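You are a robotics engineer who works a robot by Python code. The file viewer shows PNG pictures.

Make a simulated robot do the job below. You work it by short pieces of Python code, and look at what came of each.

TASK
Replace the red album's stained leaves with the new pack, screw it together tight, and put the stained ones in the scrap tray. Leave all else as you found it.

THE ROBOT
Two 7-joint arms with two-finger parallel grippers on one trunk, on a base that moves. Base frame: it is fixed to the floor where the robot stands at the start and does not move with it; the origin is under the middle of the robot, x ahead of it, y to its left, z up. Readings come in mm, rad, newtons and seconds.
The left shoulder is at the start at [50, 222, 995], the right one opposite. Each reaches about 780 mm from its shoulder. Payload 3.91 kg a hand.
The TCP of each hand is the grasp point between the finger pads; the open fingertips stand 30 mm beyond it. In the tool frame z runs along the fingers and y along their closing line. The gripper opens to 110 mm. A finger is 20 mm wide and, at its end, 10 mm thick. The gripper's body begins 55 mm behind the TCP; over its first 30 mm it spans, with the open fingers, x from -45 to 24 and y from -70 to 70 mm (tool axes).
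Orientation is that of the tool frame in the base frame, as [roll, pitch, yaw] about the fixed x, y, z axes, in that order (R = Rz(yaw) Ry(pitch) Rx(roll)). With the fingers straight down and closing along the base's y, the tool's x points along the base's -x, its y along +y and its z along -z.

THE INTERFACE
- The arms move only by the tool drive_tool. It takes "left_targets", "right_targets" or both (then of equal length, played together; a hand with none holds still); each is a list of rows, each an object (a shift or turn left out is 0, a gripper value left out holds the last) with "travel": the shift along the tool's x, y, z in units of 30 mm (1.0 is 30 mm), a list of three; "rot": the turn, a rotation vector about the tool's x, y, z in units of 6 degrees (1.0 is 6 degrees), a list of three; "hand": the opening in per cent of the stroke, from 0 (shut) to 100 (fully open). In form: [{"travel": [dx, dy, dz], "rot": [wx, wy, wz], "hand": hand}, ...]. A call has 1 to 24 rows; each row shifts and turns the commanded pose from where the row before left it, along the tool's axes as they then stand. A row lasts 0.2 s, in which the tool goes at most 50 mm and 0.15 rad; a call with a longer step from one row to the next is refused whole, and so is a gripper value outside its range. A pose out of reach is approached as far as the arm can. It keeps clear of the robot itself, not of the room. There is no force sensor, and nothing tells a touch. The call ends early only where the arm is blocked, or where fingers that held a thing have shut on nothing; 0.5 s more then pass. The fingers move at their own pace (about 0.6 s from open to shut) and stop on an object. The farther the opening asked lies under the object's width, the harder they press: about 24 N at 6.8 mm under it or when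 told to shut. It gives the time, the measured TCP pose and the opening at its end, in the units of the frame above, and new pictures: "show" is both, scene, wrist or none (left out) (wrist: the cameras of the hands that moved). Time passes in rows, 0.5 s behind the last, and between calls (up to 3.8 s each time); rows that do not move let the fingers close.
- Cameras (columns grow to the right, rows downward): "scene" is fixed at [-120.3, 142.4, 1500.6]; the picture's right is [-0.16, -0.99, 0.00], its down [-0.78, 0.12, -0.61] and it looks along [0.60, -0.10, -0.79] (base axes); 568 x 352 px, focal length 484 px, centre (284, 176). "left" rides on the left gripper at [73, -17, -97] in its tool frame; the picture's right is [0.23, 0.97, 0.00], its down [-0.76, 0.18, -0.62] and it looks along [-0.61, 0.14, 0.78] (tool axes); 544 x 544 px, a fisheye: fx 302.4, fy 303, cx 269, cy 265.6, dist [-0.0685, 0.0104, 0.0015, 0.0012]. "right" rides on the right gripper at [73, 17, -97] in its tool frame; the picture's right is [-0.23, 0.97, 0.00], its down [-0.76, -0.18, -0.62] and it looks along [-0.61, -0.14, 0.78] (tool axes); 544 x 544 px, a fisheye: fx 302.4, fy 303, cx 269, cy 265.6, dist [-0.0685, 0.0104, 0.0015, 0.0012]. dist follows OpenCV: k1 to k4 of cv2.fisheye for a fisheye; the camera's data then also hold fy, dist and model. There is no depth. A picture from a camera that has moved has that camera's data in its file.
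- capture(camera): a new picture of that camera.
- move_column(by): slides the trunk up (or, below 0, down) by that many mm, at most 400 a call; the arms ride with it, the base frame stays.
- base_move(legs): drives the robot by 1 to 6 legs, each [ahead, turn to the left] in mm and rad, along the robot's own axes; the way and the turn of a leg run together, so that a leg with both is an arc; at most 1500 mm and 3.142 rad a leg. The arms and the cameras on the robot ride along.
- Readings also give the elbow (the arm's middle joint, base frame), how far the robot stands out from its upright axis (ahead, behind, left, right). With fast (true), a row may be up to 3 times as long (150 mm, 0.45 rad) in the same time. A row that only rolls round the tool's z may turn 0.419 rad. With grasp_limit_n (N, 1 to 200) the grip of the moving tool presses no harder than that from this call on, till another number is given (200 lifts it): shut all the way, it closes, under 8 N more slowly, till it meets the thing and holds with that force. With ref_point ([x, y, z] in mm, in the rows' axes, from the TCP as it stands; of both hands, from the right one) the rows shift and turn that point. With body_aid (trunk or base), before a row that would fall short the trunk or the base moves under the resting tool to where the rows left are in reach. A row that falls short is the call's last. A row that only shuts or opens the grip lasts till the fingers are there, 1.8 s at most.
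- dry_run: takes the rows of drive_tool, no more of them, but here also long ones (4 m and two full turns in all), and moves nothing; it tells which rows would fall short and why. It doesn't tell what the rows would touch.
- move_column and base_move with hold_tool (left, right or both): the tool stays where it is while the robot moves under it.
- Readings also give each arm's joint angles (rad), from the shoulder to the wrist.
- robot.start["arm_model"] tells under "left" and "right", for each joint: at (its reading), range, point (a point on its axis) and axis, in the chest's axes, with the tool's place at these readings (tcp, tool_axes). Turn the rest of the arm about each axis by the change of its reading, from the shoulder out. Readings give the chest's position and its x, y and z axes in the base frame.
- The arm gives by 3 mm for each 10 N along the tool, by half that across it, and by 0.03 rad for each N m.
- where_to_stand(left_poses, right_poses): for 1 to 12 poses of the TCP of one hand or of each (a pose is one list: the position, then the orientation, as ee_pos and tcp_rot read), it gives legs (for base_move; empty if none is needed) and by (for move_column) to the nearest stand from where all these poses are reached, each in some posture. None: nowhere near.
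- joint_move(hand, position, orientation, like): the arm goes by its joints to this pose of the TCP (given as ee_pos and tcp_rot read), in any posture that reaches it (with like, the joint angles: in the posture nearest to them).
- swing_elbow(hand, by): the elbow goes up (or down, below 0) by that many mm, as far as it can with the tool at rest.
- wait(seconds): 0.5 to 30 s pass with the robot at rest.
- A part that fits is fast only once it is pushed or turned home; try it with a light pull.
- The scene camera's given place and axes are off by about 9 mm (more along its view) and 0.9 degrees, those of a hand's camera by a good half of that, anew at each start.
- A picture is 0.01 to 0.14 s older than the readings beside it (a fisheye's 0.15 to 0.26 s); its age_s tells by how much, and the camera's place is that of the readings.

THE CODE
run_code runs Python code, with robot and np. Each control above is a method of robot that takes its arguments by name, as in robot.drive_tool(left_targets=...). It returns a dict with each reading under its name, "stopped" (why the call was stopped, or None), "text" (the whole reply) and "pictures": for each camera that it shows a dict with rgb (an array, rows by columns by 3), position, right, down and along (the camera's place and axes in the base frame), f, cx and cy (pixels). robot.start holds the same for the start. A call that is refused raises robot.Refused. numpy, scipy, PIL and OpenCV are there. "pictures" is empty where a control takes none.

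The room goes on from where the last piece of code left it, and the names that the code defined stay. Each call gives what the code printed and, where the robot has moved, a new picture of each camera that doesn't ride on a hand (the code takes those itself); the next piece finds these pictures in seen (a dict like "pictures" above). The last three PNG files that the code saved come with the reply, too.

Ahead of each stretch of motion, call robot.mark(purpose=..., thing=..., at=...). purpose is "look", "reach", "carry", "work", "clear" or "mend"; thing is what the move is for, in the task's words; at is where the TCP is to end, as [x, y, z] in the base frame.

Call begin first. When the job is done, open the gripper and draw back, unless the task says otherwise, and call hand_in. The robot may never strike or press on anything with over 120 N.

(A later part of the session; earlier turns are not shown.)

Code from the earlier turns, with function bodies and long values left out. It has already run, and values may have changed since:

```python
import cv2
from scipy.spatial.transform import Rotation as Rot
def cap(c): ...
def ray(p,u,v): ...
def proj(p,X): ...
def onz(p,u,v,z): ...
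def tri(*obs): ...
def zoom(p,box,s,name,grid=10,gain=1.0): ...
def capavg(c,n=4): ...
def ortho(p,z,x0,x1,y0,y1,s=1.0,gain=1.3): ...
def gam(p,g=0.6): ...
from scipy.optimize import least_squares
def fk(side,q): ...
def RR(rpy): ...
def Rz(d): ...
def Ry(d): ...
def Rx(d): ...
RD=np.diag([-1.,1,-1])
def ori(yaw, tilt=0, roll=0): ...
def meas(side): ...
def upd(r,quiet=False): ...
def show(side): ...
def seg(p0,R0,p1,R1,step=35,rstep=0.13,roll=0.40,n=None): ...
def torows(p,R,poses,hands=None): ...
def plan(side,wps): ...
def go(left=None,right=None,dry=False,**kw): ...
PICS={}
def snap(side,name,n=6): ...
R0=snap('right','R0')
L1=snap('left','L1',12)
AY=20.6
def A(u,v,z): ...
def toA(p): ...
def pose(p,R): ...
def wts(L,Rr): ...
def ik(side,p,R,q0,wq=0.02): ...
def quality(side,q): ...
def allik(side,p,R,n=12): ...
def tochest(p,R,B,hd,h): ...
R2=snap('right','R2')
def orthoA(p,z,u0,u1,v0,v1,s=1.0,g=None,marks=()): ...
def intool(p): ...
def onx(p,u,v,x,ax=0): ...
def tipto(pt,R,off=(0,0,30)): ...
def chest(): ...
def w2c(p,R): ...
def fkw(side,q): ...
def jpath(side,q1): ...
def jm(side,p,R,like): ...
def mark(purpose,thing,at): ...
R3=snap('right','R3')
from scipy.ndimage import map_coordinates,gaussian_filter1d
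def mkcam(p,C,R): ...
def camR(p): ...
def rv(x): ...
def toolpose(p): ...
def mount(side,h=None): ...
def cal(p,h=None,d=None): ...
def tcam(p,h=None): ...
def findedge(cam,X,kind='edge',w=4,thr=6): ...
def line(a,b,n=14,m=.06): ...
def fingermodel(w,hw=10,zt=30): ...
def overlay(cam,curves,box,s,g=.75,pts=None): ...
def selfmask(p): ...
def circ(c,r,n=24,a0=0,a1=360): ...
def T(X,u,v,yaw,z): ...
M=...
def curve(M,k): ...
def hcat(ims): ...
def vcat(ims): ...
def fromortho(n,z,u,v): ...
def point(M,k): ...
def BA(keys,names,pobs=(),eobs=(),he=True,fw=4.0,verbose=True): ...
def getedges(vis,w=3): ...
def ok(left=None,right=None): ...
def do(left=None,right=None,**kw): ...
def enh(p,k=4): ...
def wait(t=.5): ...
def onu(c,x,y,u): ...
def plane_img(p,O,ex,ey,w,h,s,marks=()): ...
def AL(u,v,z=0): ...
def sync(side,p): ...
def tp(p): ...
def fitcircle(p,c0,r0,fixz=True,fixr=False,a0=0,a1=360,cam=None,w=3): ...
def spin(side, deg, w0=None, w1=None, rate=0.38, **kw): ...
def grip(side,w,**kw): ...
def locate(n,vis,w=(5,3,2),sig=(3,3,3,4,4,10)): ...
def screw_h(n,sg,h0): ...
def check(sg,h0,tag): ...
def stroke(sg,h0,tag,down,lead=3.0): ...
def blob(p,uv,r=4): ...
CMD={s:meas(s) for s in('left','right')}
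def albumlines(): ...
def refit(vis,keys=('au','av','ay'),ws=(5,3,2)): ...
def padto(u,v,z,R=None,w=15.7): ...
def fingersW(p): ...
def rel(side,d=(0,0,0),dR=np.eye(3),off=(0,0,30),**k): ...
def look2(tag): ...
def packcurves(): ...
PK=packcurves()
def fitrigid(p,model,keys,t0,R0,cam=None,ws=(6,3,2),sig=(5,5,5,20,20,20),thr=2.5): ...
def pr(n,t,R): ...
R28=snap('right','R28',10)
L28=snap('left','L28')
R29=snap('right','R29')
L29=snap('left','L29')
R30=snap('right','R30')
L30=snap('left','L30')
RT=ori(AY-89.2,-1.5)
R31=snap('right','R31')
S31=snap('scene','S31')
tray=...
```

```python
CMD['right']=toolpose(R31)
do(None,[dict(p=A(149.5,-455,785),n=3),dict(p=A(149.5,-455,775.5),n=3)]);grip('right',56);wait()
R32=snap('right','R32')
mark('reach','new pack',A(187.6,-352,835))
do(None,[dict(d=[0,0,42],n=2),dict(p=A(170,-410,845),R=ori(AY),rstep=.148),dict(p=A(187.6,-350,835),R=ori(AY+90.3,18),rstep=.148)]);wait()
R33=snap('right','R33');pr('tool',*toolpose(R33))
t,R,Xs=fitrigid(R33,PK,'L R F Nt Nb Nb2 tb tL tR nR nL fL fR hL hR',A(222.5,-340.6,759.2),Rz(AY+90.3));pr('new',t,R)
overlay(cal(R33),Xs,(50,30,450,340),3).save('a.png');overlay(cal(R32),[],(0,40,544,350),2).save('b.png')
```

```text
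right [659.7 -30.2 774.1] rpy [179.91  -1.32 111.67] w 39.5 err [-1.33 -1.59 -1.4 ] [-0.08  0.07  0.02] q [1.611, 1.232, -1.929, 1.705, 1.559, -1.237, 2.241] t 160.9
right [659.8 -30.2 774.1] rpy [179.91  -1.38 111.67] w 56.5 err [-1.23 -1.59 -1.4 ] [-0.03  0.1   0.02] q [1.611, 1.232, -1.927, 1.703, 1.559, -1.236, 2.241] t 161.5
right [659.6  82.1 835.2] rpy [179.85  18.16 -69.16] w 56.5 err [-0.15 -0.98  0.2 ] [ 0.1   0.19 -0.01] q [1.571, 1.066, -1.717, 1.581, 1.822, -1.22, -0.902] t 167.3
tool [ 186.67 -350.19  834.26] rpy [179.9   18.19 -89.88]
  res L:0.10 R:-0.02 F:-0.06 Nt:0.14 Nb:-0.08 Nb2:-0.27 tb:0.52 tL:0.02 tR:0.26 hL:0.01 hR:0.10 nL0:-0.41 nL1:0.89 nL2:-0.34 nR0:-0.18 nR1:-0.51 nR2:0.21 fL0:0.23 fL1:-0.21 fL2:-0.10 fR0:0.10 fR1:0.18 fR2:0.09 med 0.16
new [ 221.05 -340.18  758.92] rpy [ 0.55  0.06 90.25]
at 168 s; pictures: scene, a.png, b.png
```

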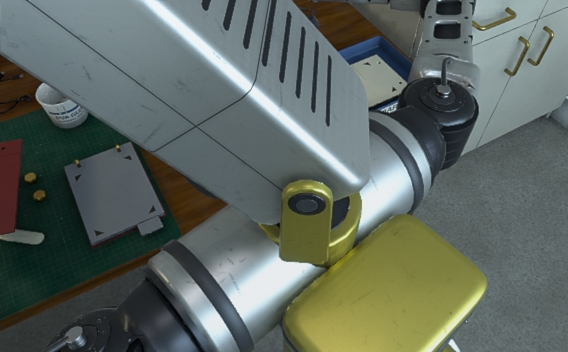

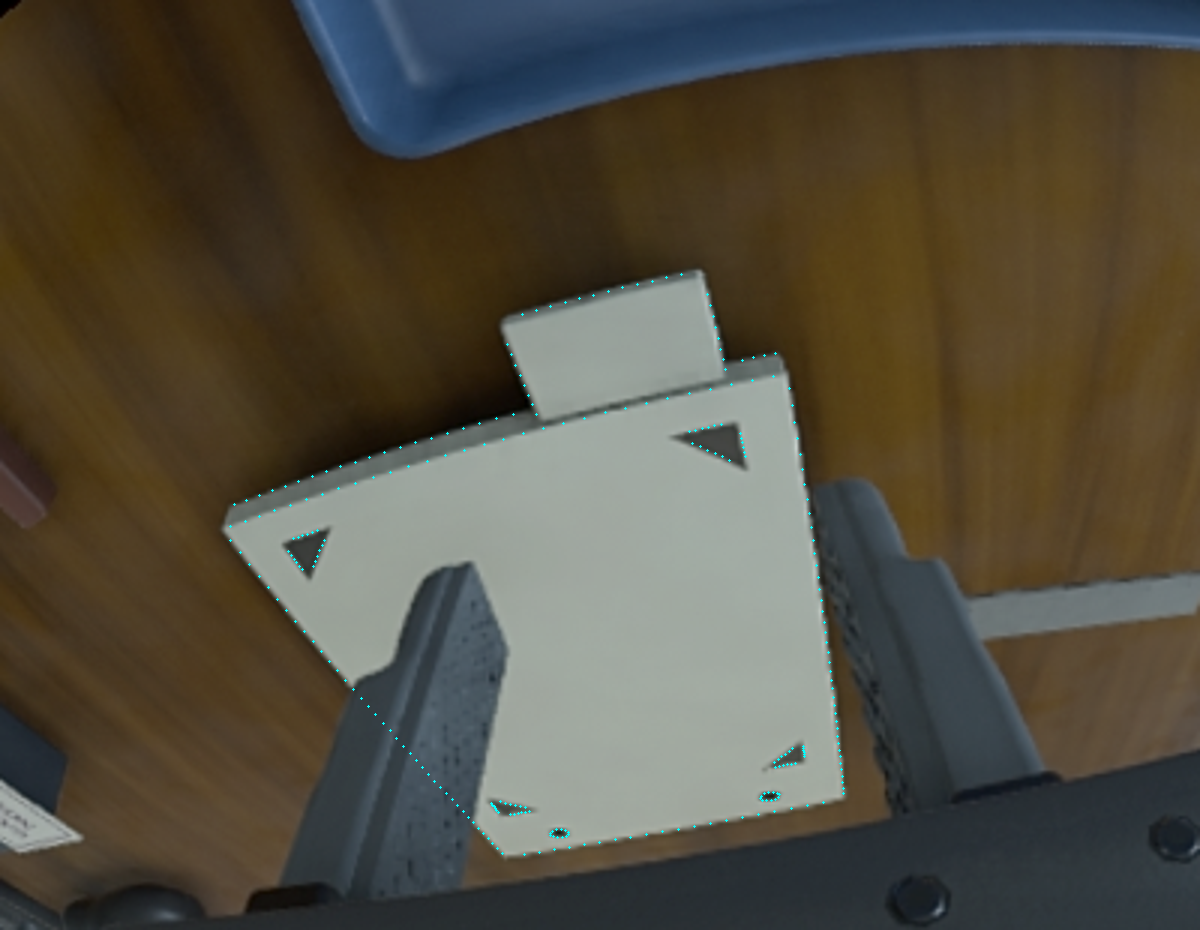

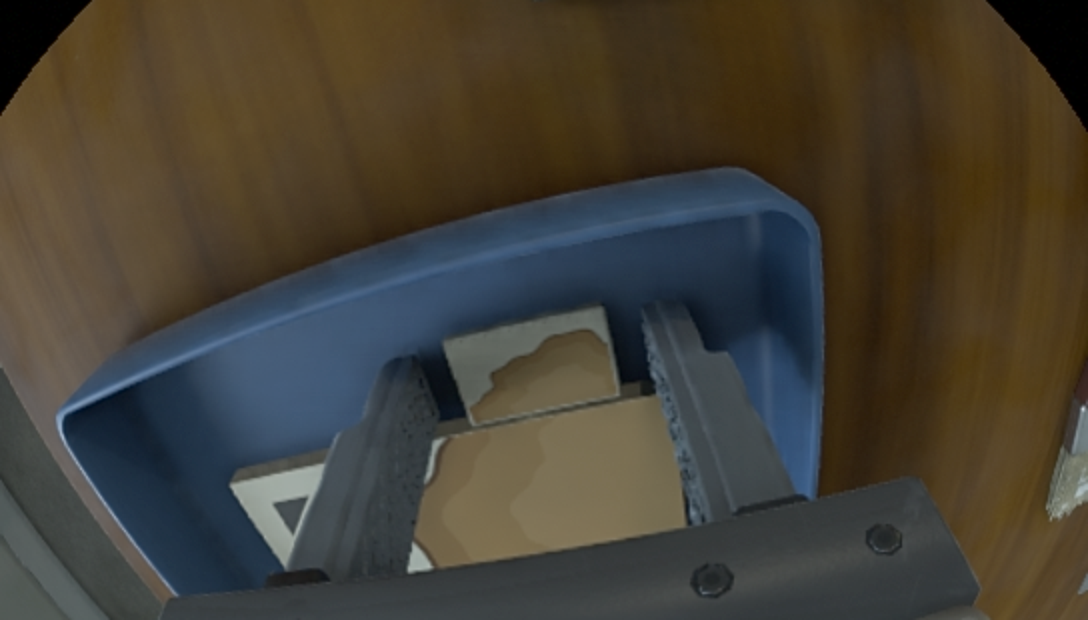

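```python
CMD['right']=toolpose(R33);NP=(t,Rz(AY+90.25));tg=t+NP[1]@[-14.6,35,17.9]
do(None,[dict(p=tg+[0,0,22],R=ori(AY+90.1),n=4),dict(p=tg,n=4)]);wait()
R34=snap('right','R34');pr('tool',*toolpose(R34));print('target',toA(tg))
t,R,Xs=fitrigid(R34,PK,'L R Nt Nb Nb2 tb tL tR nR nL',*NP,sig=(5,5,5,2,2,20));pr('new',t,R)
print('tool in pack',R.T@(toolpose(R34)[0]-t))
t,R,_=fitrigid(R28,PK,'R Nt Nb tb nR',A(6.5,5.4,762.5),Rz(AY),sig=(5,5,5,2,2,20));pr('stained',t,R);print('tool in stained',R.T@(toolpose(R28)[0]-t))
overlay(cal(R34),Xs,(20,130,420,340),3).save('a.png')
```

```text
right [660.3  77.4 777.3] rpy [179.97   0.17 -69.21] w 56.5 err [ 0.2  -0.55  0.48] [0.15 0.09 0.09] q [1.546, 0.913, -1.852, 1.555, 1.56, -1.271, -0.707] t 169.6
tool [ 186.02 -355.21  777.33] rpy [-179.97    0.12  -89.85]
target [ 186.12 -354.93  776.82]
  res R:0.26 Nt:0.02 Nb:-0.09 Nb2:-0.62 tb:0.94 tL:-0.21 tR:0.53 nL0:-0.08 nL1:1.00 nL2:-0.32 nR0:0.02 nR2:0.24 med 0.2
new [ 222.5  -340.78  759.09] rpy [ 0.4  -0.22 89.92]
tool in pack [-14.42  36.59  18.04]
  res R:0.28 Nt:0.16 Nb:-0.29 tb:0.05 nR0:-0.31 nR1:-0.01 nR2:0.07 med 0.18
stained [  4.31   8.65 763.18] rpy [ 0.02 -0.02 -0.38]
tool in stained [-12.14  32.54  16.88]
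at 170 s; pictures: scene, a.png
```

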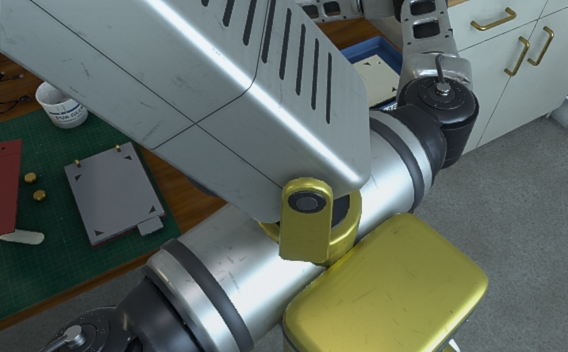

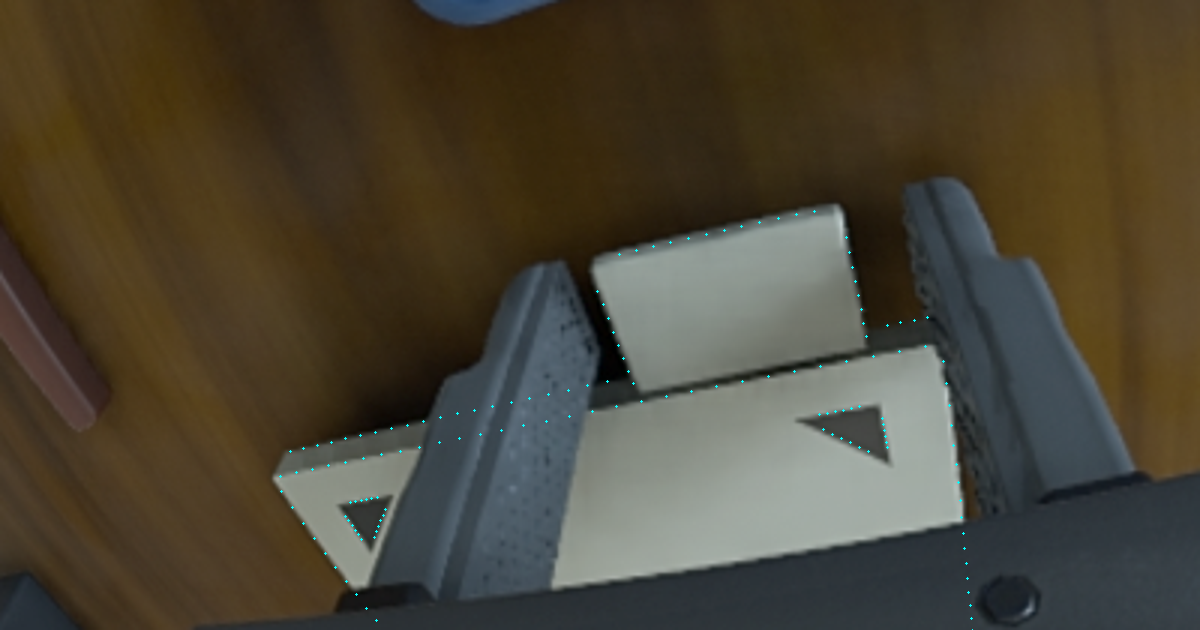

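```python
do(None,[rel('right',(1.5,.5,0),n=1)]);grip('right',0);wait()
R35=snap('right','R35');CMD['right']=toolpose(R35)
mark('carry','new pack',A(-7.3,40.3,780.5))
do(None,[rel('right',(0,0,35),n=3),dict(p=A(170,-325,822),R=ori(AY+84),n=2),dict(p=A(0,25,822),R=ori(AY+3),step=34),dict(p=A(-7.3,40.3,816),R=ori(AY),n=2),dict(p=A(-7.3,40.3,803),n=3)]);wait()
R36=snap('right','R36',10);L36=snap('left','L36',10);pr('tool',*toolpose(R36))
vcat([overlay(cal(p),[],(20,160,420,340),3) for p in(R30,R36)]).save('a.png')
hcat([overlay(cal(p),[],(125,195,205,305),6).rotate(90,expand=True) for p in(L30,L36)]).save('b.png')
```

```text
right [663.3  79.4 774.7] rpy [179.97   0.17 -69.21] w 56.5 err [ 1.98  0.45 -2.12] [0.15 0.09 0.09] q [1.545, 0.906, -1.85, 1.541, 1.562, -1.269, -0.714] t 170.6
right [663.4  79.4 774.7] rpy [179.97   0.17 -69.21] w 39.4 err [ 2.08  0.45 -2.12] [0.15 0.09 0.09] q [1.543, 0.906, -1.85, 1.539, 1.564, -1.271, -0.716] t 171.6
right [337.7 380.9 804. ] rpy [ 179.79    0.   -159.22] w 39.4 err [-2.29  1.05  1.  ] [0.19 0.07 0.18] q [1.571, -0.188, -1.792, 1.33, 1.623, -1.353, 1.73] t 177.0
tool [ -8.38  41.91 803.54] rpy [ 179.98    0.15 -179.87]
at 177 s; pictures: scene, a.png, b.png
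```

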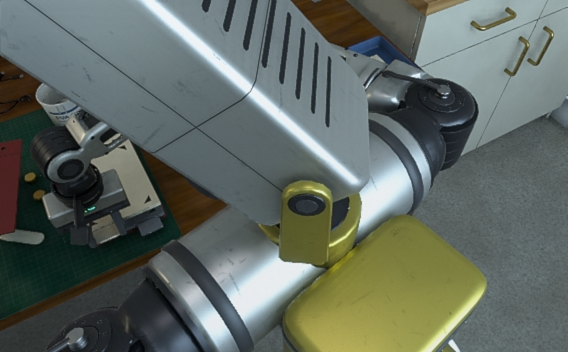

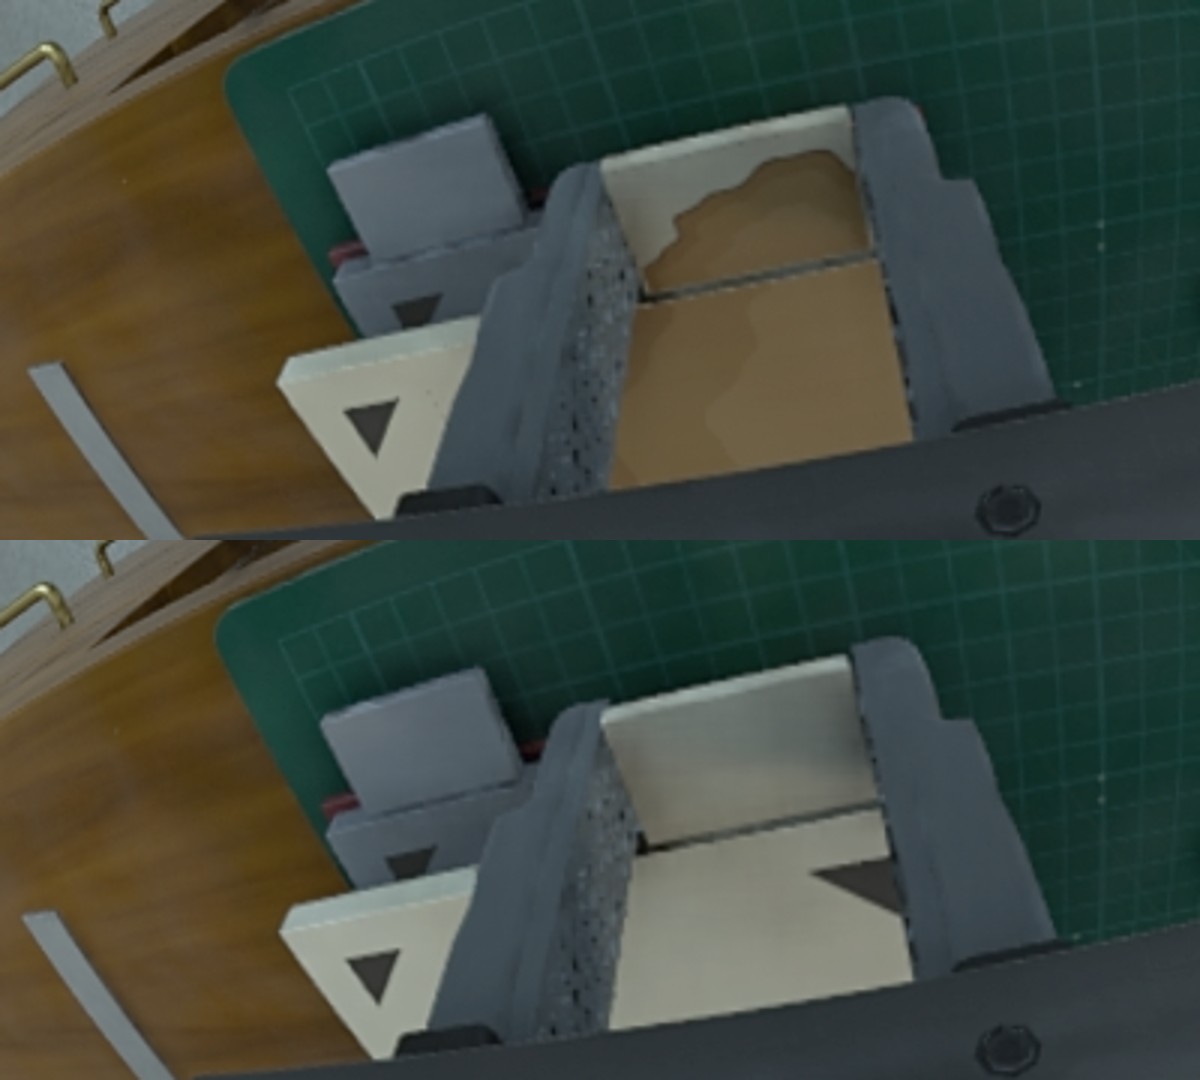

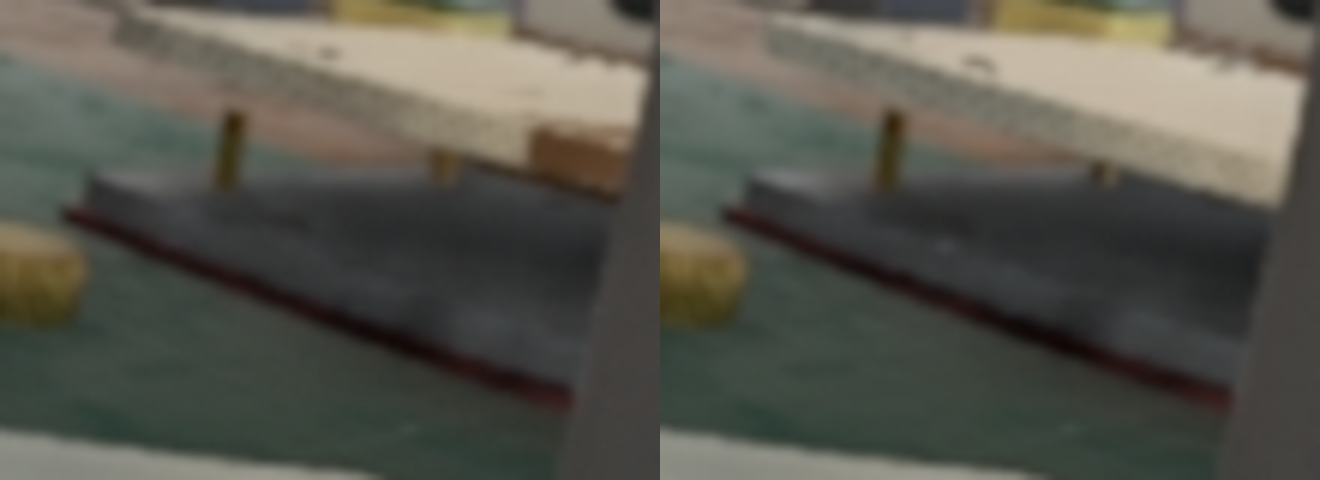

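```python
def hp(p,s1=.8):
    a=p['rgb'].astype(np.float32).sum(2);return cv2.GaussianBlur(a,(0,0),s1)-cv2.GaussianBlur(a,(0,0),4)
def matmask(p):
    a=cv2.GaussianBlur(p['rgb'].astype(np.float32),(0,0),1);m=((a[...,1]>a[...,0]*1.3)&(a[...,1]>a[...,2]*1.03)&(a[...,1]>25)&~selfmask(p)).astype(np.uint8)
    return cv2.erode(cv2.morphologyEx(m,cv2.MORPH_CLOSE,np.ones((5,5),np.uint8)),np.ones((15,15),np.uint8))>0
def matalign(ref,p,z=743.5):
    cr=cal(ref);yy,xx=np.nonzero(matmask(ref));i=np.random.default_rng(0).choice(len(xx),min(9000,len(xx)),replace=False);xx,yy=xx[i],yy[i]
    X=np.array([onz(cr,u,v,z) for u,v in zip(xx,yy)]);d=np.zeros(6);m2=matmask(p)
    for s1 in(2,1.3,.8):
        a=hp(ref,s1)[yy,xx];B=hp(p,s1);uv=np.clip(proj(cal(p,d=d),X).round().astype(int),0,543);k=m2[uv[:,1],uv[:,0]];sc=a.std()
        def f(d):
            uv=proj(cal(p,d=d),X[k]);return np.r_[(map_coordinates(B,[uv[:,1],uv[:,0]],order=1,output=float)-a[k])/sc*.5,d/[1,1,1,3,3,3]]
        s=least_squares(f,d,loss='soft_l1',f_scale=.5,diff_step=None,jac='3-point');d=s.x
    p['d']=d;print('  matalign',d,'rel res',(s.fun.std()*2).round(2),k.sum());return d
def inhand(p,keys,x0):
    # pack pose in the tool frame; the pads fix y, roll and yaw
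    R0_=RD.T;t,R,Xs=fitrigid(p,PK,keys,np.array(x0,float),R0_,cam=tcam(p),sig=(5,.02,5,3,3,6),ws=(5,3,2));print('  in hand',t,np.degrees(Rot.from_matrix(R@R0_.T).as_rotvec()));return t,R,Xs
R28.pop('d',None)
ks='R Nt Nb nR'
IS=inhand(R28,ks,[-14.3,-35,17.5]);inhand(R30,ks,[-14.3,-35,17.5]);IN=inhand(R36,ks,[-14,-35,15.3])
HOLES=np.array([[181,40,-8],[181,-40,-8.]])
def holesW(p,I):
    t,R=tp(p);return (HOLES@I[1].T+I[0])@R.T+t
REF=holesW(R28,IS);print('posts',[toA(x) for x in REF])
for p,I in((R29,IS),(R30,IS),(R36,IN)):
    matalign(R28,p);print((holesW(p,I)-REF)@Rz(AY))
vcat([overlay(tcam(p),I[2],(60,160,360,340),4) for p,I in((R28,IS),(R36,IN))]).save('a.png')
```

```text
res R:-0.01 Nt:0.27 Nb:0.02 nR0:-0.26 nR1:-0.55 nR2:0.23 med 0.23
  in hand [-13.81 -35.    19.32] [-0.03 -0.04  0.21]
  res R:0.04 Nt:-0.05 Nb:0.19 nR0:-0.29 nR1:-0.42 nR2:0.09 med 0.21
  in hand [-13.88 -35.    19.33] [-0.03 -0.01  0.14]
  res R:0.07 Nt:0.09 Nb:0.11 nR0:-0.26 nR1:-0.38 nR2:0.14 med 0.2
  in hand [-15.45 -35.    18.36] [-0.01 -0.01  0.02]
posts [array([187.3 ,  45.48, 752.53]), array([186.94, -34.52, 752.38])]
  matalign [-0.66  0.51 -0.41  0.53  0.05 -0.72] rel res 0.2 8874
[[-0.53  0.13  5.01]
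 [-0.52  0.13  4.85]]
  matalign [-0.75  0.51 -0.11  0.05  2.07  0.6 ] rel res 0.25 8790
[[-0.16 -0.62 25.94]
 [-0.16 -0.62 25.84]]
  matalign [-0.44 -0.41 -0.84  0.46  1.41 -0.77] rel res 0.24 8803
[[ 0.25  1.49 24.16]
 [ 0.72  1.49 24.2 ]]
at 177 s; pictures: a.png
```

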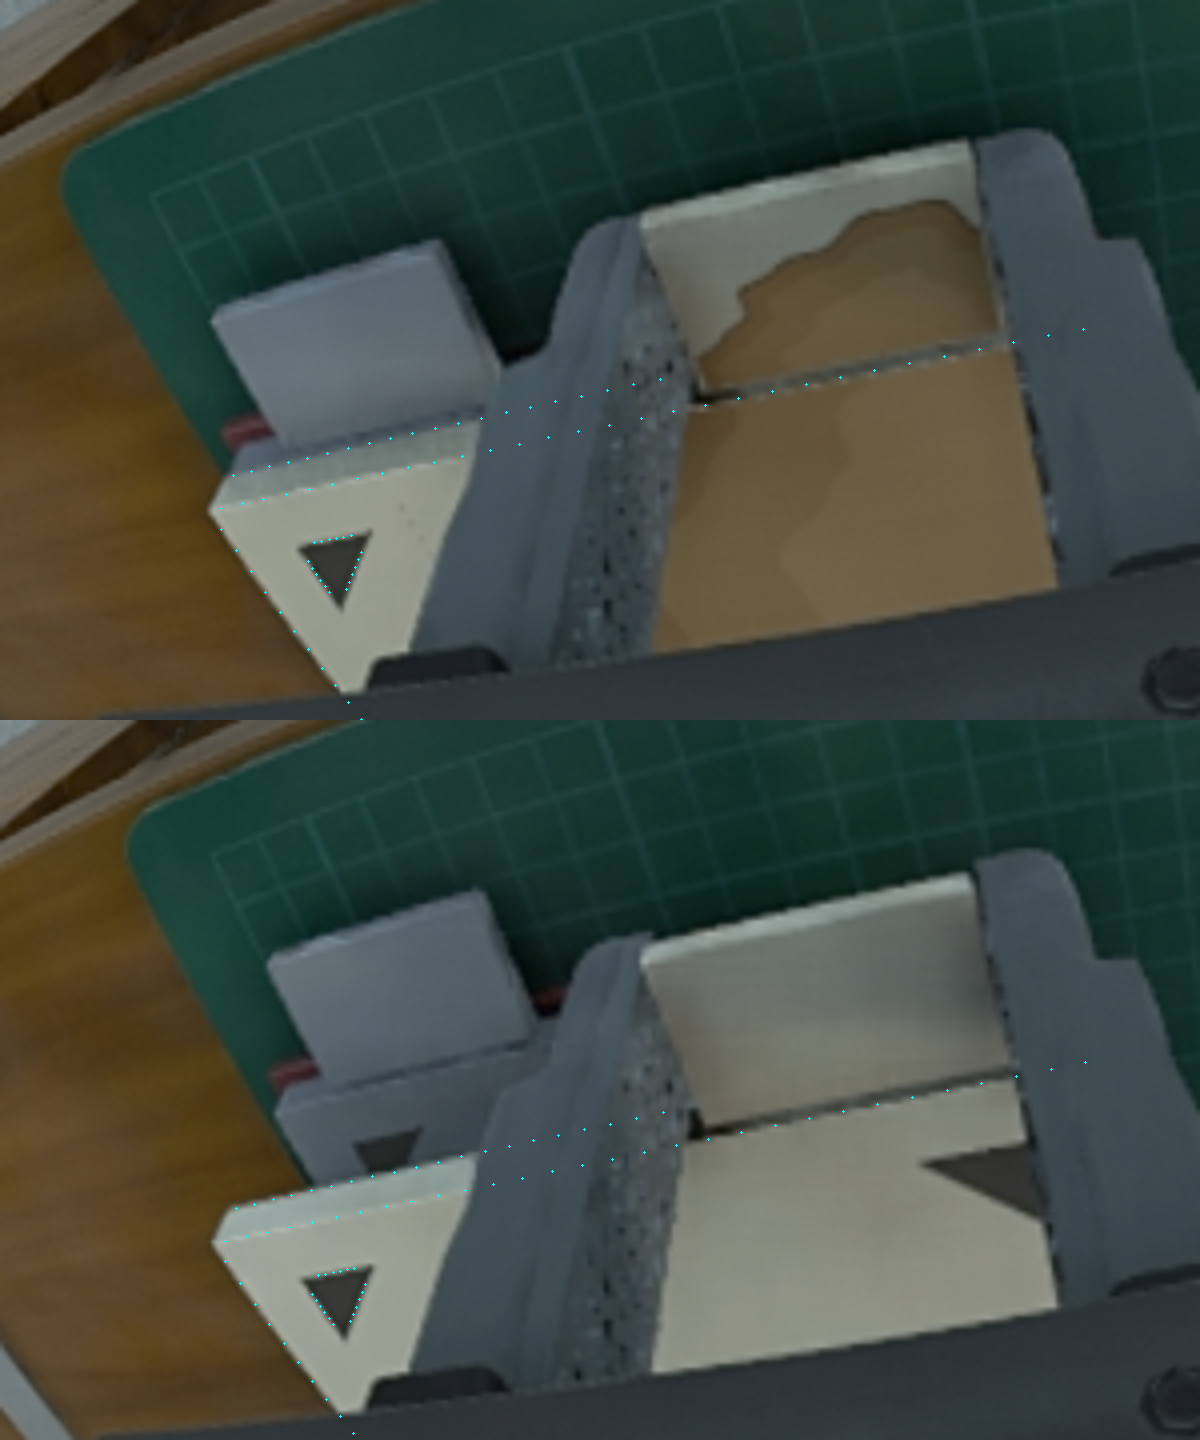

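```python
def packlook(tag):
    wait();p=snap('right','R'+tag,8);q=snap('left','L'+tag,8);matalign(R28,p);I=inhand(p,ks,IN[0]);e=(holesW(p,I)-REF)@Rz(AY);print(e);pr('tool',*tp(p))
    vcat([overlay(cal(p),[],(20,160,420,340),3),hcat([overlay(cal(x),[],(125,195,205,295),6).rotate(90,expand=True) for x in(L28,q)])]).save('a.png');return e
do(None,[rel('right',(-.7,-1.2,-6),n=3)]);e=packlook('37')
```

```text
right [337.1 377.8 799.4] rpy [-179.97    0.11 -159.28] w 39.4 err [-2.65 -0.69  2.4 ] [ 0.01 -0.12  0.12] q [1.562, -0.187, -1.801, 1.337, 1.614, -1.346, 1.738] t 178.2
  matalign [-1.14  0.53 -0.79  0.85  0.72  0.23] rel res 0.23 8822
  res R:0.04 Nt:0.36 Nb:-0.10 nR0:-0.28 nR1:-0.48 nR2:0.25 med 0.2
  in hand [-15.44 -35.    18.43] [-0.02 -0.04  0.09]
[[-1.55 -0.37 19.19]
 [-1.15 -0.37 19.24]]
tool [-10.79  39.96 797.73] rpy [ 179.95    0.08 -179.88]
at 179 s; pictures: scene, a.png
```

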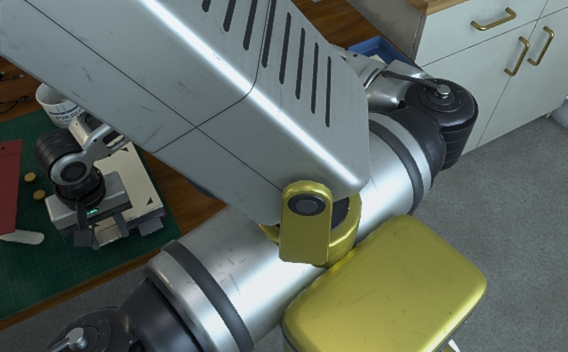

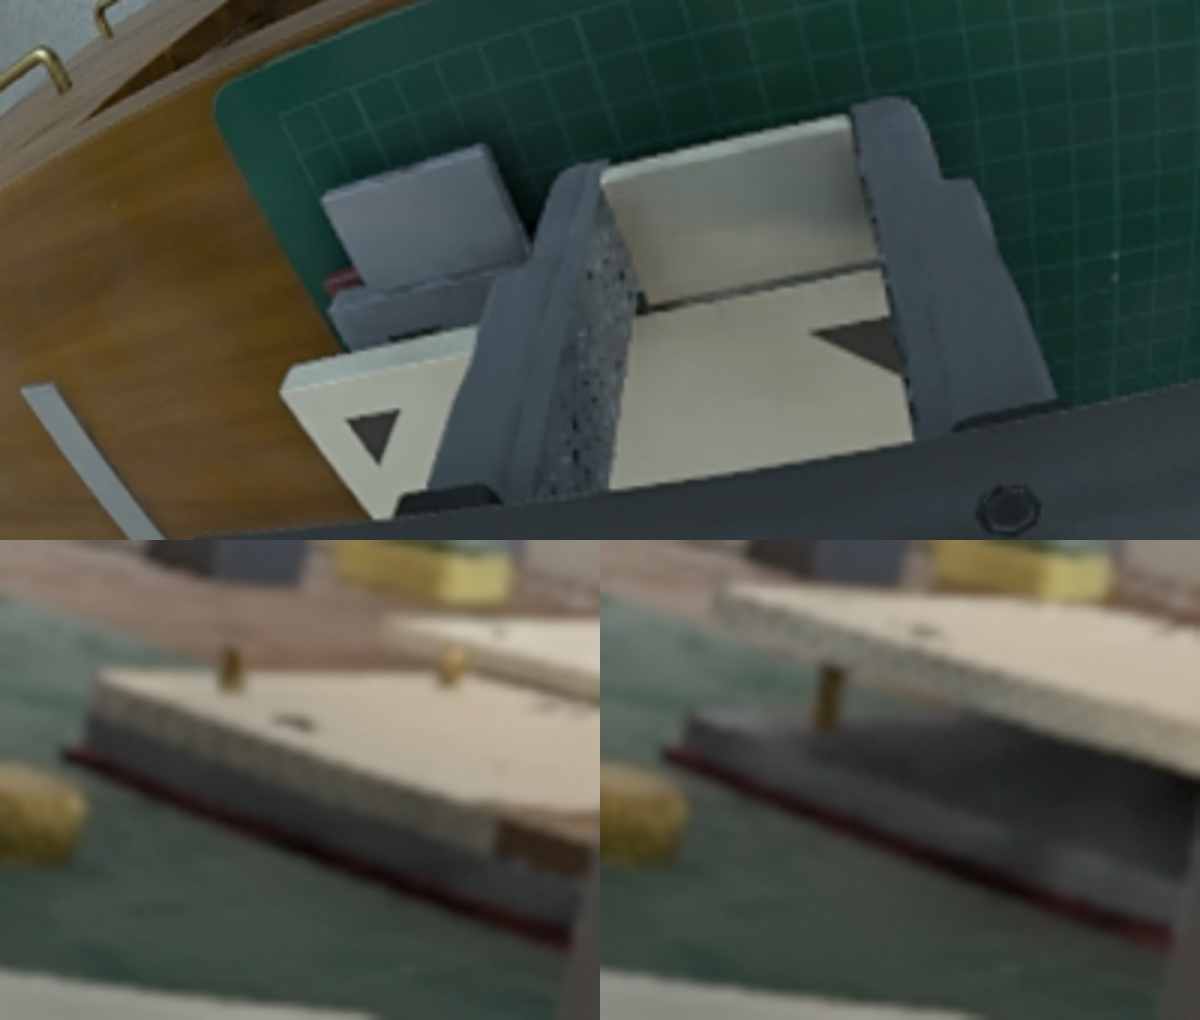

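```python
do(None,[rel('right',(1.0,.2,-1),n=2),rel('right',(1.0,.2,-7.5),n=5)]);e=packlook('38')
```

```text
right [338.4 377.8 790.9] rpy [-179.97    0.23 -159.28] w 39.4 err [-2.22 -1.22  1.4 ] [ 0.05 -0.23  0.12] q [1.548, -0.188, -1.812, 1.332, 1.6, -1.335, 1.738] t 180.4
  matalign [-1.22  0.98 -0.92  0.23  0.89  0.01] rel res 0.22 8888
  res R:0.01 Nt:0.18 Nb:-0.09 nR0:-0.27 nR1:-0.47 nR2:0.17 med 0.19
  in hand [-15.44 -35.    18.44] [-0.02 -0.04  0.11]
[[-0.72 -1.06 11.88]
 [-0.39 -1.06 11.99]]
tool [-10.01  39.47 790.16] rpy [ 179.98    0.16 -179.91]
at 181 s; pictures: scene, a.png
```

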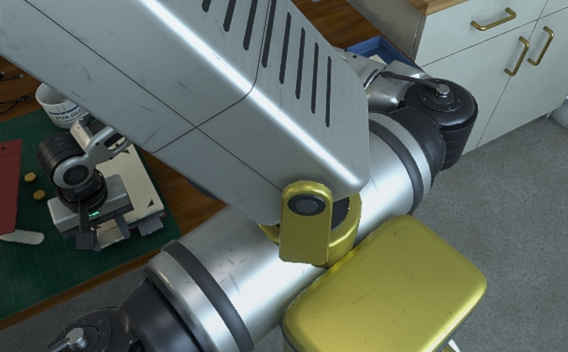

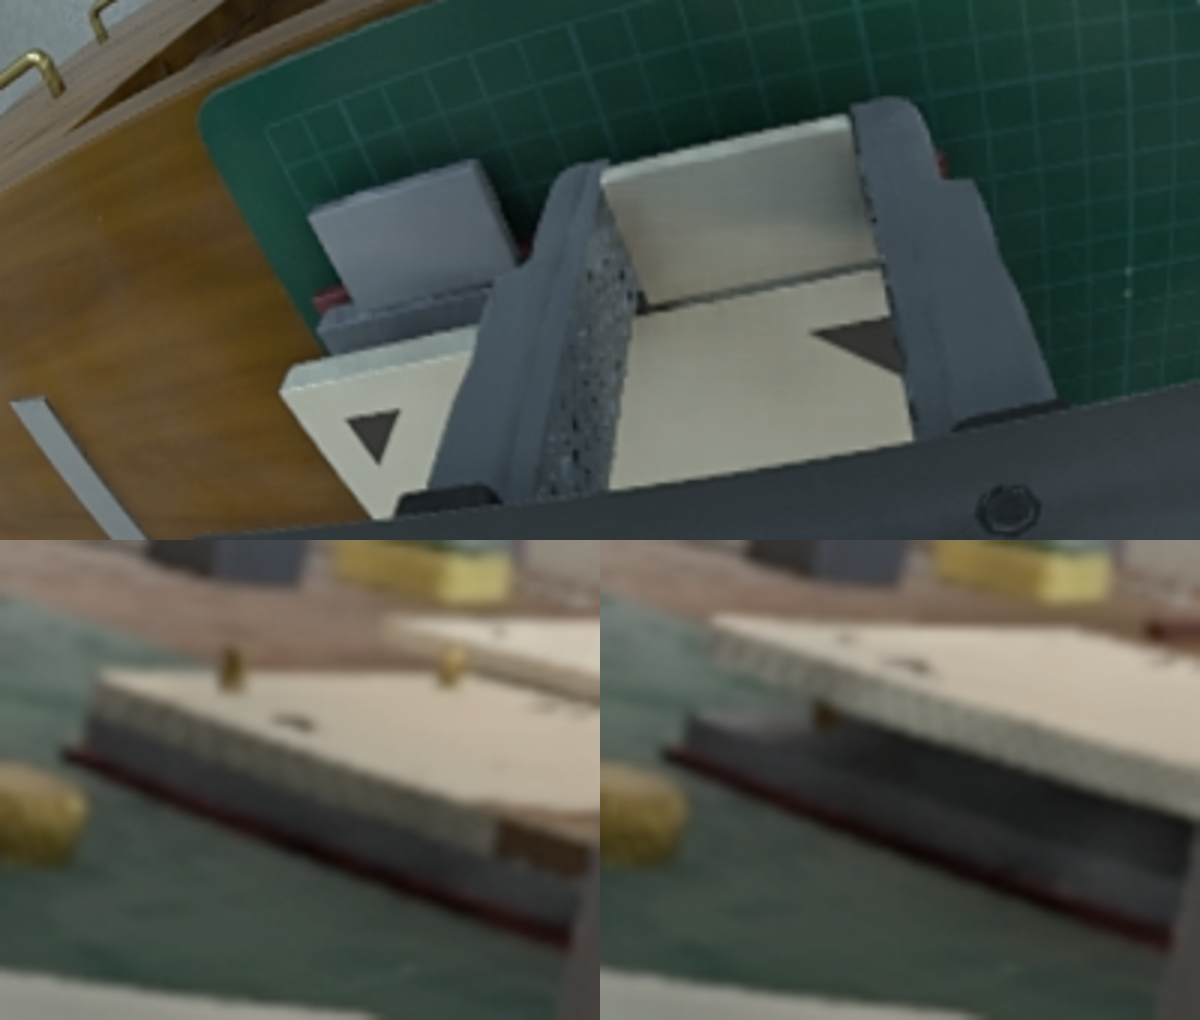

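```python
do(None,[rel('right',(.4,.7,-11.5),n=6)]);e=packlook('39')
```

```text
right [338.5 378.3 779.3] rpy [-179.97    0.23 -159.28] w 39.4 err [-2.25 -1.52  1.3 ] [ 0.05 -0.23  0.12] q [1.524, -0.194, -1.826, 1.314, 1.587, -1.323, 1.73] t 182.4
  matalign [-0.67  0.54 -0.16 -0.15  0.62  0.67] rel res 0.21 8895
  res R:0.05 Nt:0.26 Nb:-0.18 nR0:-0.30 nR1:-0.38 nR2:0.05 med 0.18
  in hand [-15.48 -35.    18.45] [-0.01 -0.04  0.08]
[[-0.02 -0.16  0.83]
 [ 0.38 -0.16  1.02]]
tool [ -9.29  40.22 779.33] rpy [-179.96    0.1  -179.89]
at 183 s; pictures: scene, a.png
```

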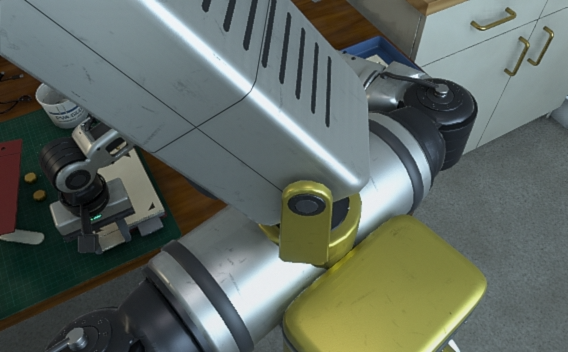

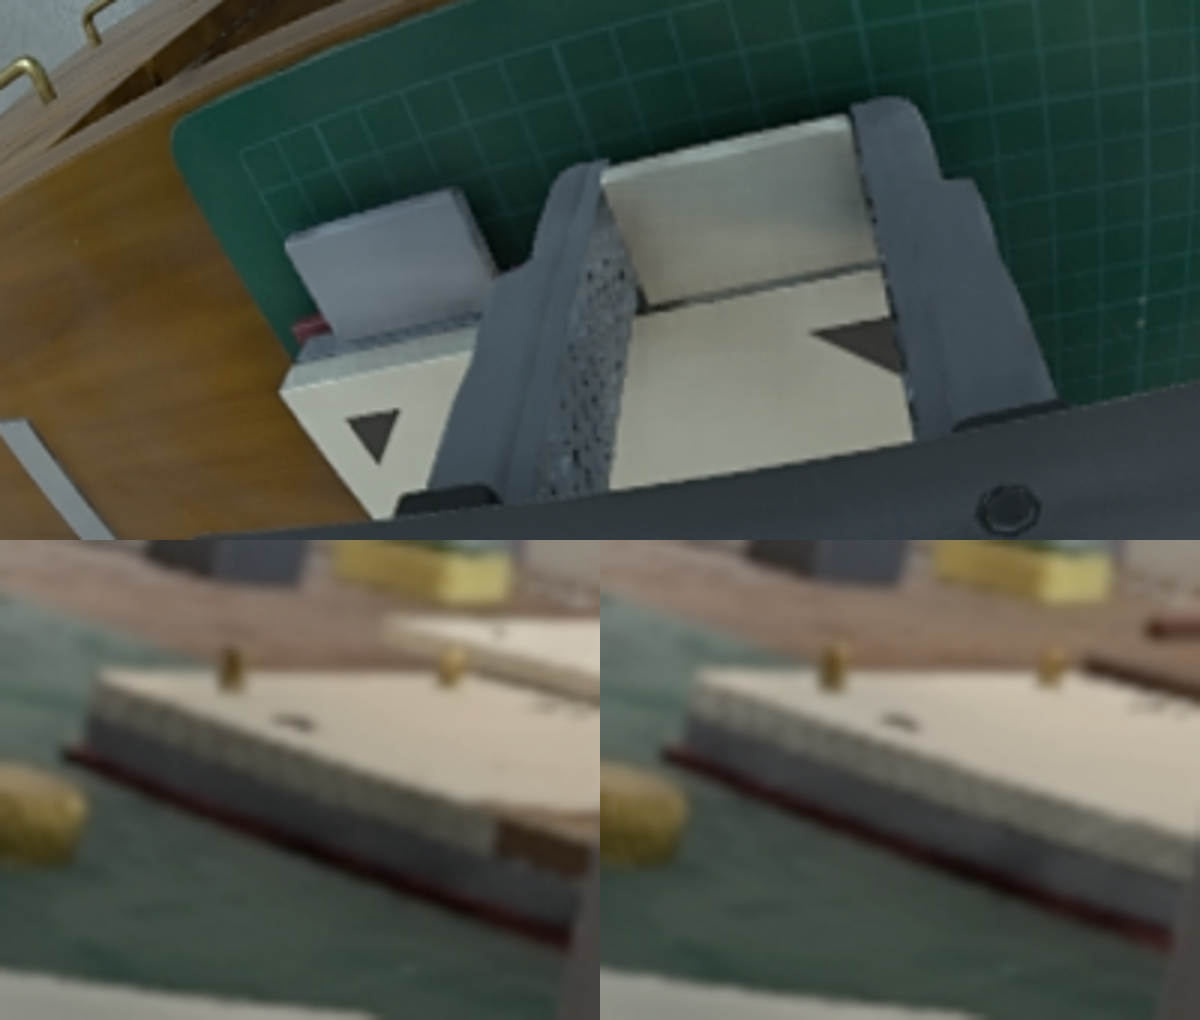

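```python
RO=ori(AY+90,20)
mark('clear','new pack',tipto(A(198,20,835),RO))
grip('right',60);CMD['right']=tp(PICS['R39'])
do(None,[rel('right',(-1,0,32),n=2),dict(p=A(20,30,845),R=ori(AY+12,3),n=2),dict(p=tipto(A(198,20,835),RO),R=RO,w=100)]);wait()
R40=snap('right','R40',10)
t,R,Xs=fitrigid(R40,PK,'L F Nt nR nL fL fR',A(5.7,5.5,763.4),Rz(AY),sig=(5,5,2,2,2,10));pr('new',t,R);NPW=(t,R)
overlay(cal(R40),Xs,(150,30,544,300),3).save('b.png')
tg,Rt=toolpose(PICS['L25']);pr('L25',tg,Rt);pr('L24',*toolpose(PICS['L24']))
CMD['left']=toolpose(PICS['L39'])
mark('carry',"red album's front cover",tg-[0,0,18])
do([dict(p=tipto(A(24,50,825),ori(AY-3,88,90)),R=ori(AY-3,88,90),step=30),dict(p=tg+[0,0,6],R=Rt,step=20),dict(p=tg-[0,0,4],n=3)]);wait()
L41=snap('left','L41',10);R41=snap('right','R41',10);pr('tool',*toolpose(L41))
overlay(cal(R41),[],(150,30,544,300),3).save('a.png')
```

```text
right [338.6 378.5 779.5] rpy [-179.97    0.11 -159.28] w 59.4 err [-2.15 -1.32  1.5 ] [ 0.01 -0.12  0.12] q [1.524, -0.194, -1.826, 1.312, 1.587, -1.323, 1.73] t 183.5
right [544.3 424.  864.7] rpy [179.97  19.94 -69.21] w 99.4 err [1.39 0.52 1.51] [-0.07  0.01  0.2 ] q [1.527, 0.005, -1.538, 0.831, 1.696, -1.265, -0.557] t 187.7
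  res L:-0.05 F:-0.20 Nt:0.03 nL0:0.13 nL1:-0.04 nL2:0.25 nR1:-0.38 fL0:0.02 fL1:-0.54 fL2:0.08 fR0:-0.02 fR1:0.91 fR2:0.02 med 0.13
new [  4.14   5.16 763.88] rpy [-0.27  0.58  0.64]
L25 [ -8.72   4.98 805.07] rpy [96.07 -0.24 89.35]
L24 [ -8.33   4.95 786.52] rpy [96.17 -0.34 89.42]
left [350.8 346.4 799.9] rpy [ 95.91  -0.34 109.78] w 3.1 err [-0.29  0.11 -1.17] [ 0.15 -0.11 -0.17] q [0.853, 0.773, -1.943, 2.265, -0.906, -1.473, 0.227] t 191.2
tool [ -9.92   5.83 800.63] rpy [95.85 -0.37 89.14]
at 192 s; pictures: scene, b.png, a.png
```

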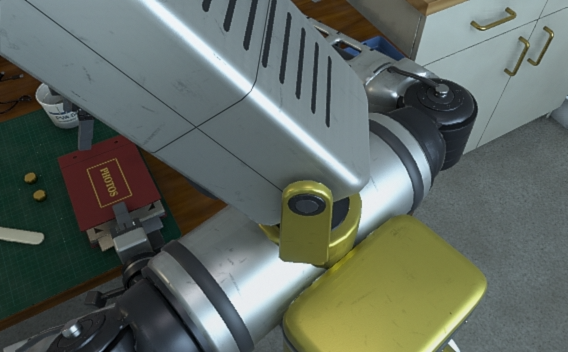

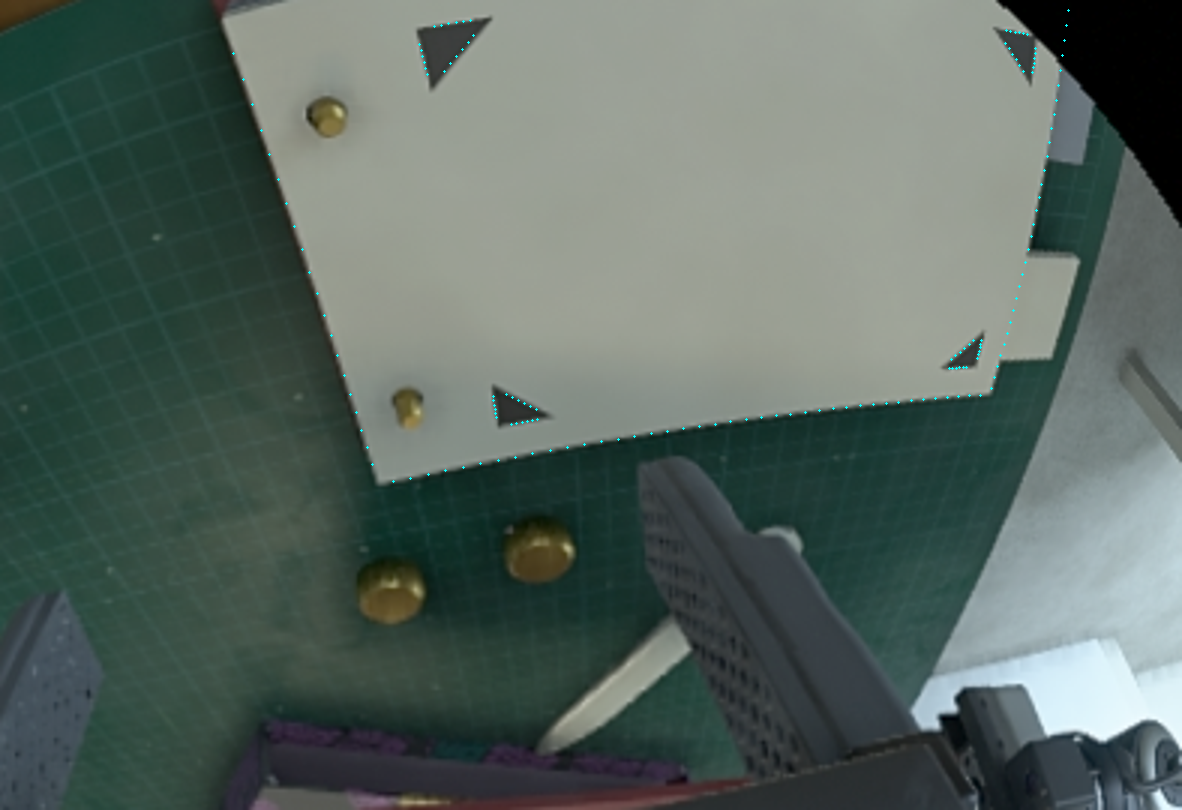

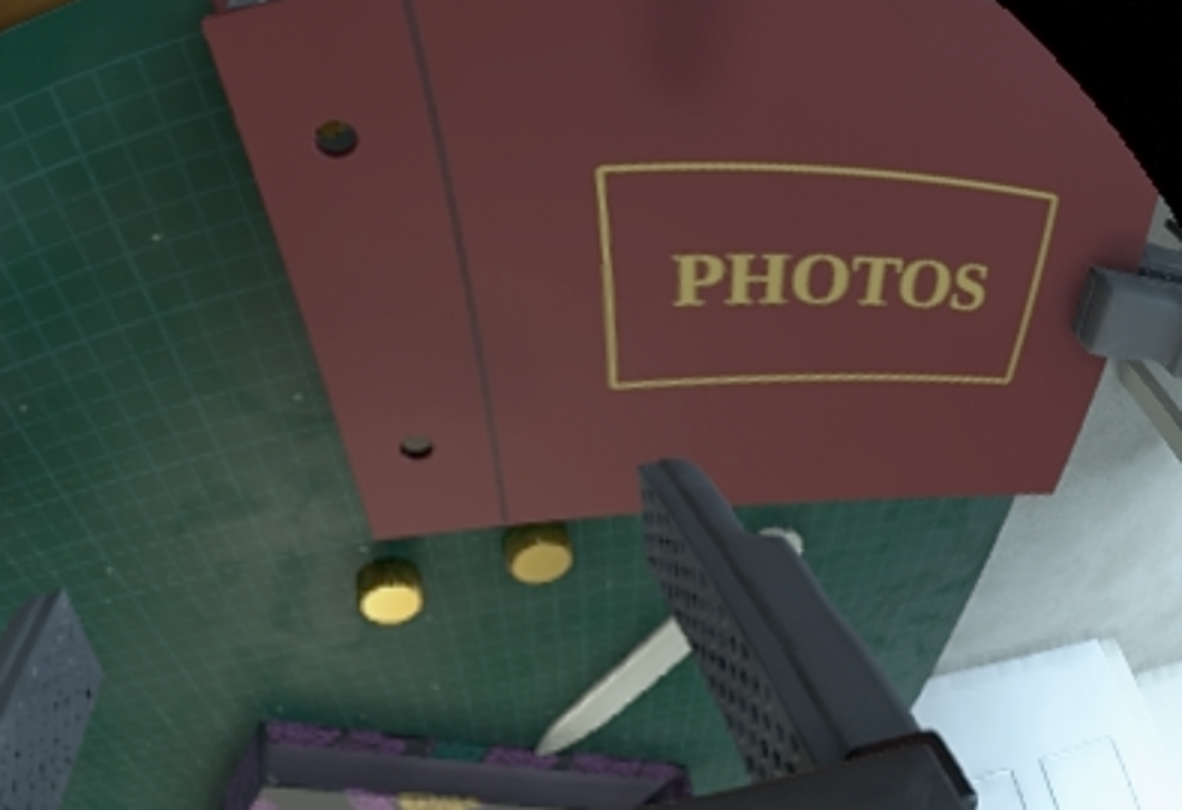

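```python
def covermodel():
    g0,g1,gw=M['g0'],M['g1'],M['gw']
    return {'gN':line([g0,-gw,0],[g0,gw,0]),'gF':line([g1,-gw,0],[g1,gw,0]),'gL':line([g0,gw,0],[g1,gw,0],20),'gR':line([g0,-gw,0],[g1,-gw,0],20),
            'cL':line([0,M['cw'],0],[M['cl'],M['cw'],0],30),'cR':line([0,-M['cw'],0],[M['cl'],-M['cw'],0],30),'cF':line([M['cl'],-M['cw'],0],[M['cl'],M['cw'],0],24),
            'hL':circ([M['su'],M['sv'],0],3.4,16),'hR':circ([M['su'],-M['sv'],0],3.4,16)}
CV=covermodel()
c40=cal(R40);POST=[]
for uv in((286.3,169),(259.3,70.3)):
    x=fitcircle(R40,onz(c40,*uv,771),2.0,cam=c40,w=1.5);POST.append(x[:3]);print('post top',toA(x[:3]),x[3])
POST=np.array(POST);print('pack holes',[toA(NPW[0]+NPW[1]@[181,s*40,0]) for s in(1,-1)])
def coverpose(p,pl):
    t,R=toolpose(pl);Rc=np.c_[R[:,2],R[:,0],R[:,1]]@Rz(.8);tc=t+R@[0,1.7,11.5]
    matalign(R40,p)
    t,R,Xs=fitrigid(p,CV,'gN gF gL gR cL cF hL hR',tc,Rc,ws=(7,4,2),sig=(3,3,1,6,6,20));pr('cover',t,R)
    H=np.array([t+R@[M['su'],s*M['sv'],-3.3] for s in(1,-1)]);e=(H-POST)@Rz(AY);print(e);return e,Xs
e,Xs=coverpose(R41,L41)
hcat([overlay(c40,[circ(x,2,16) for x in POST],(235,50,310,195),6),overlay(cal(R41),Xs,(215,30,330,215),5)]).save('a.png')
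```

```text
post top [184.6   46.78 771.  ] 1.9550120953936112
post top [184.74 -33.16 771.  ] 2.2517531558113277
pack holes [array([184.68,  47.17, 761.86]), array([185.57, -32.82, 762.23])]
  matalign [-0.16  0.08 -0.01  0.27 -0.41  0.39] rel res 0.19 7924
  res gN:0.10 gF:-0.15 gL:0.15 gR:-0.03 cL:-0.09 cF:0.07 hL:-0.26 hR:-0.69 med 0.12
cover [  2.5    5.68 803.47] rpy [ 0.2   6.79 -0.02]
[[-0.39 -1.23  7.65]
 [-0.58 -1.1   7.37]]
at 192 s; pictures: a.png
```

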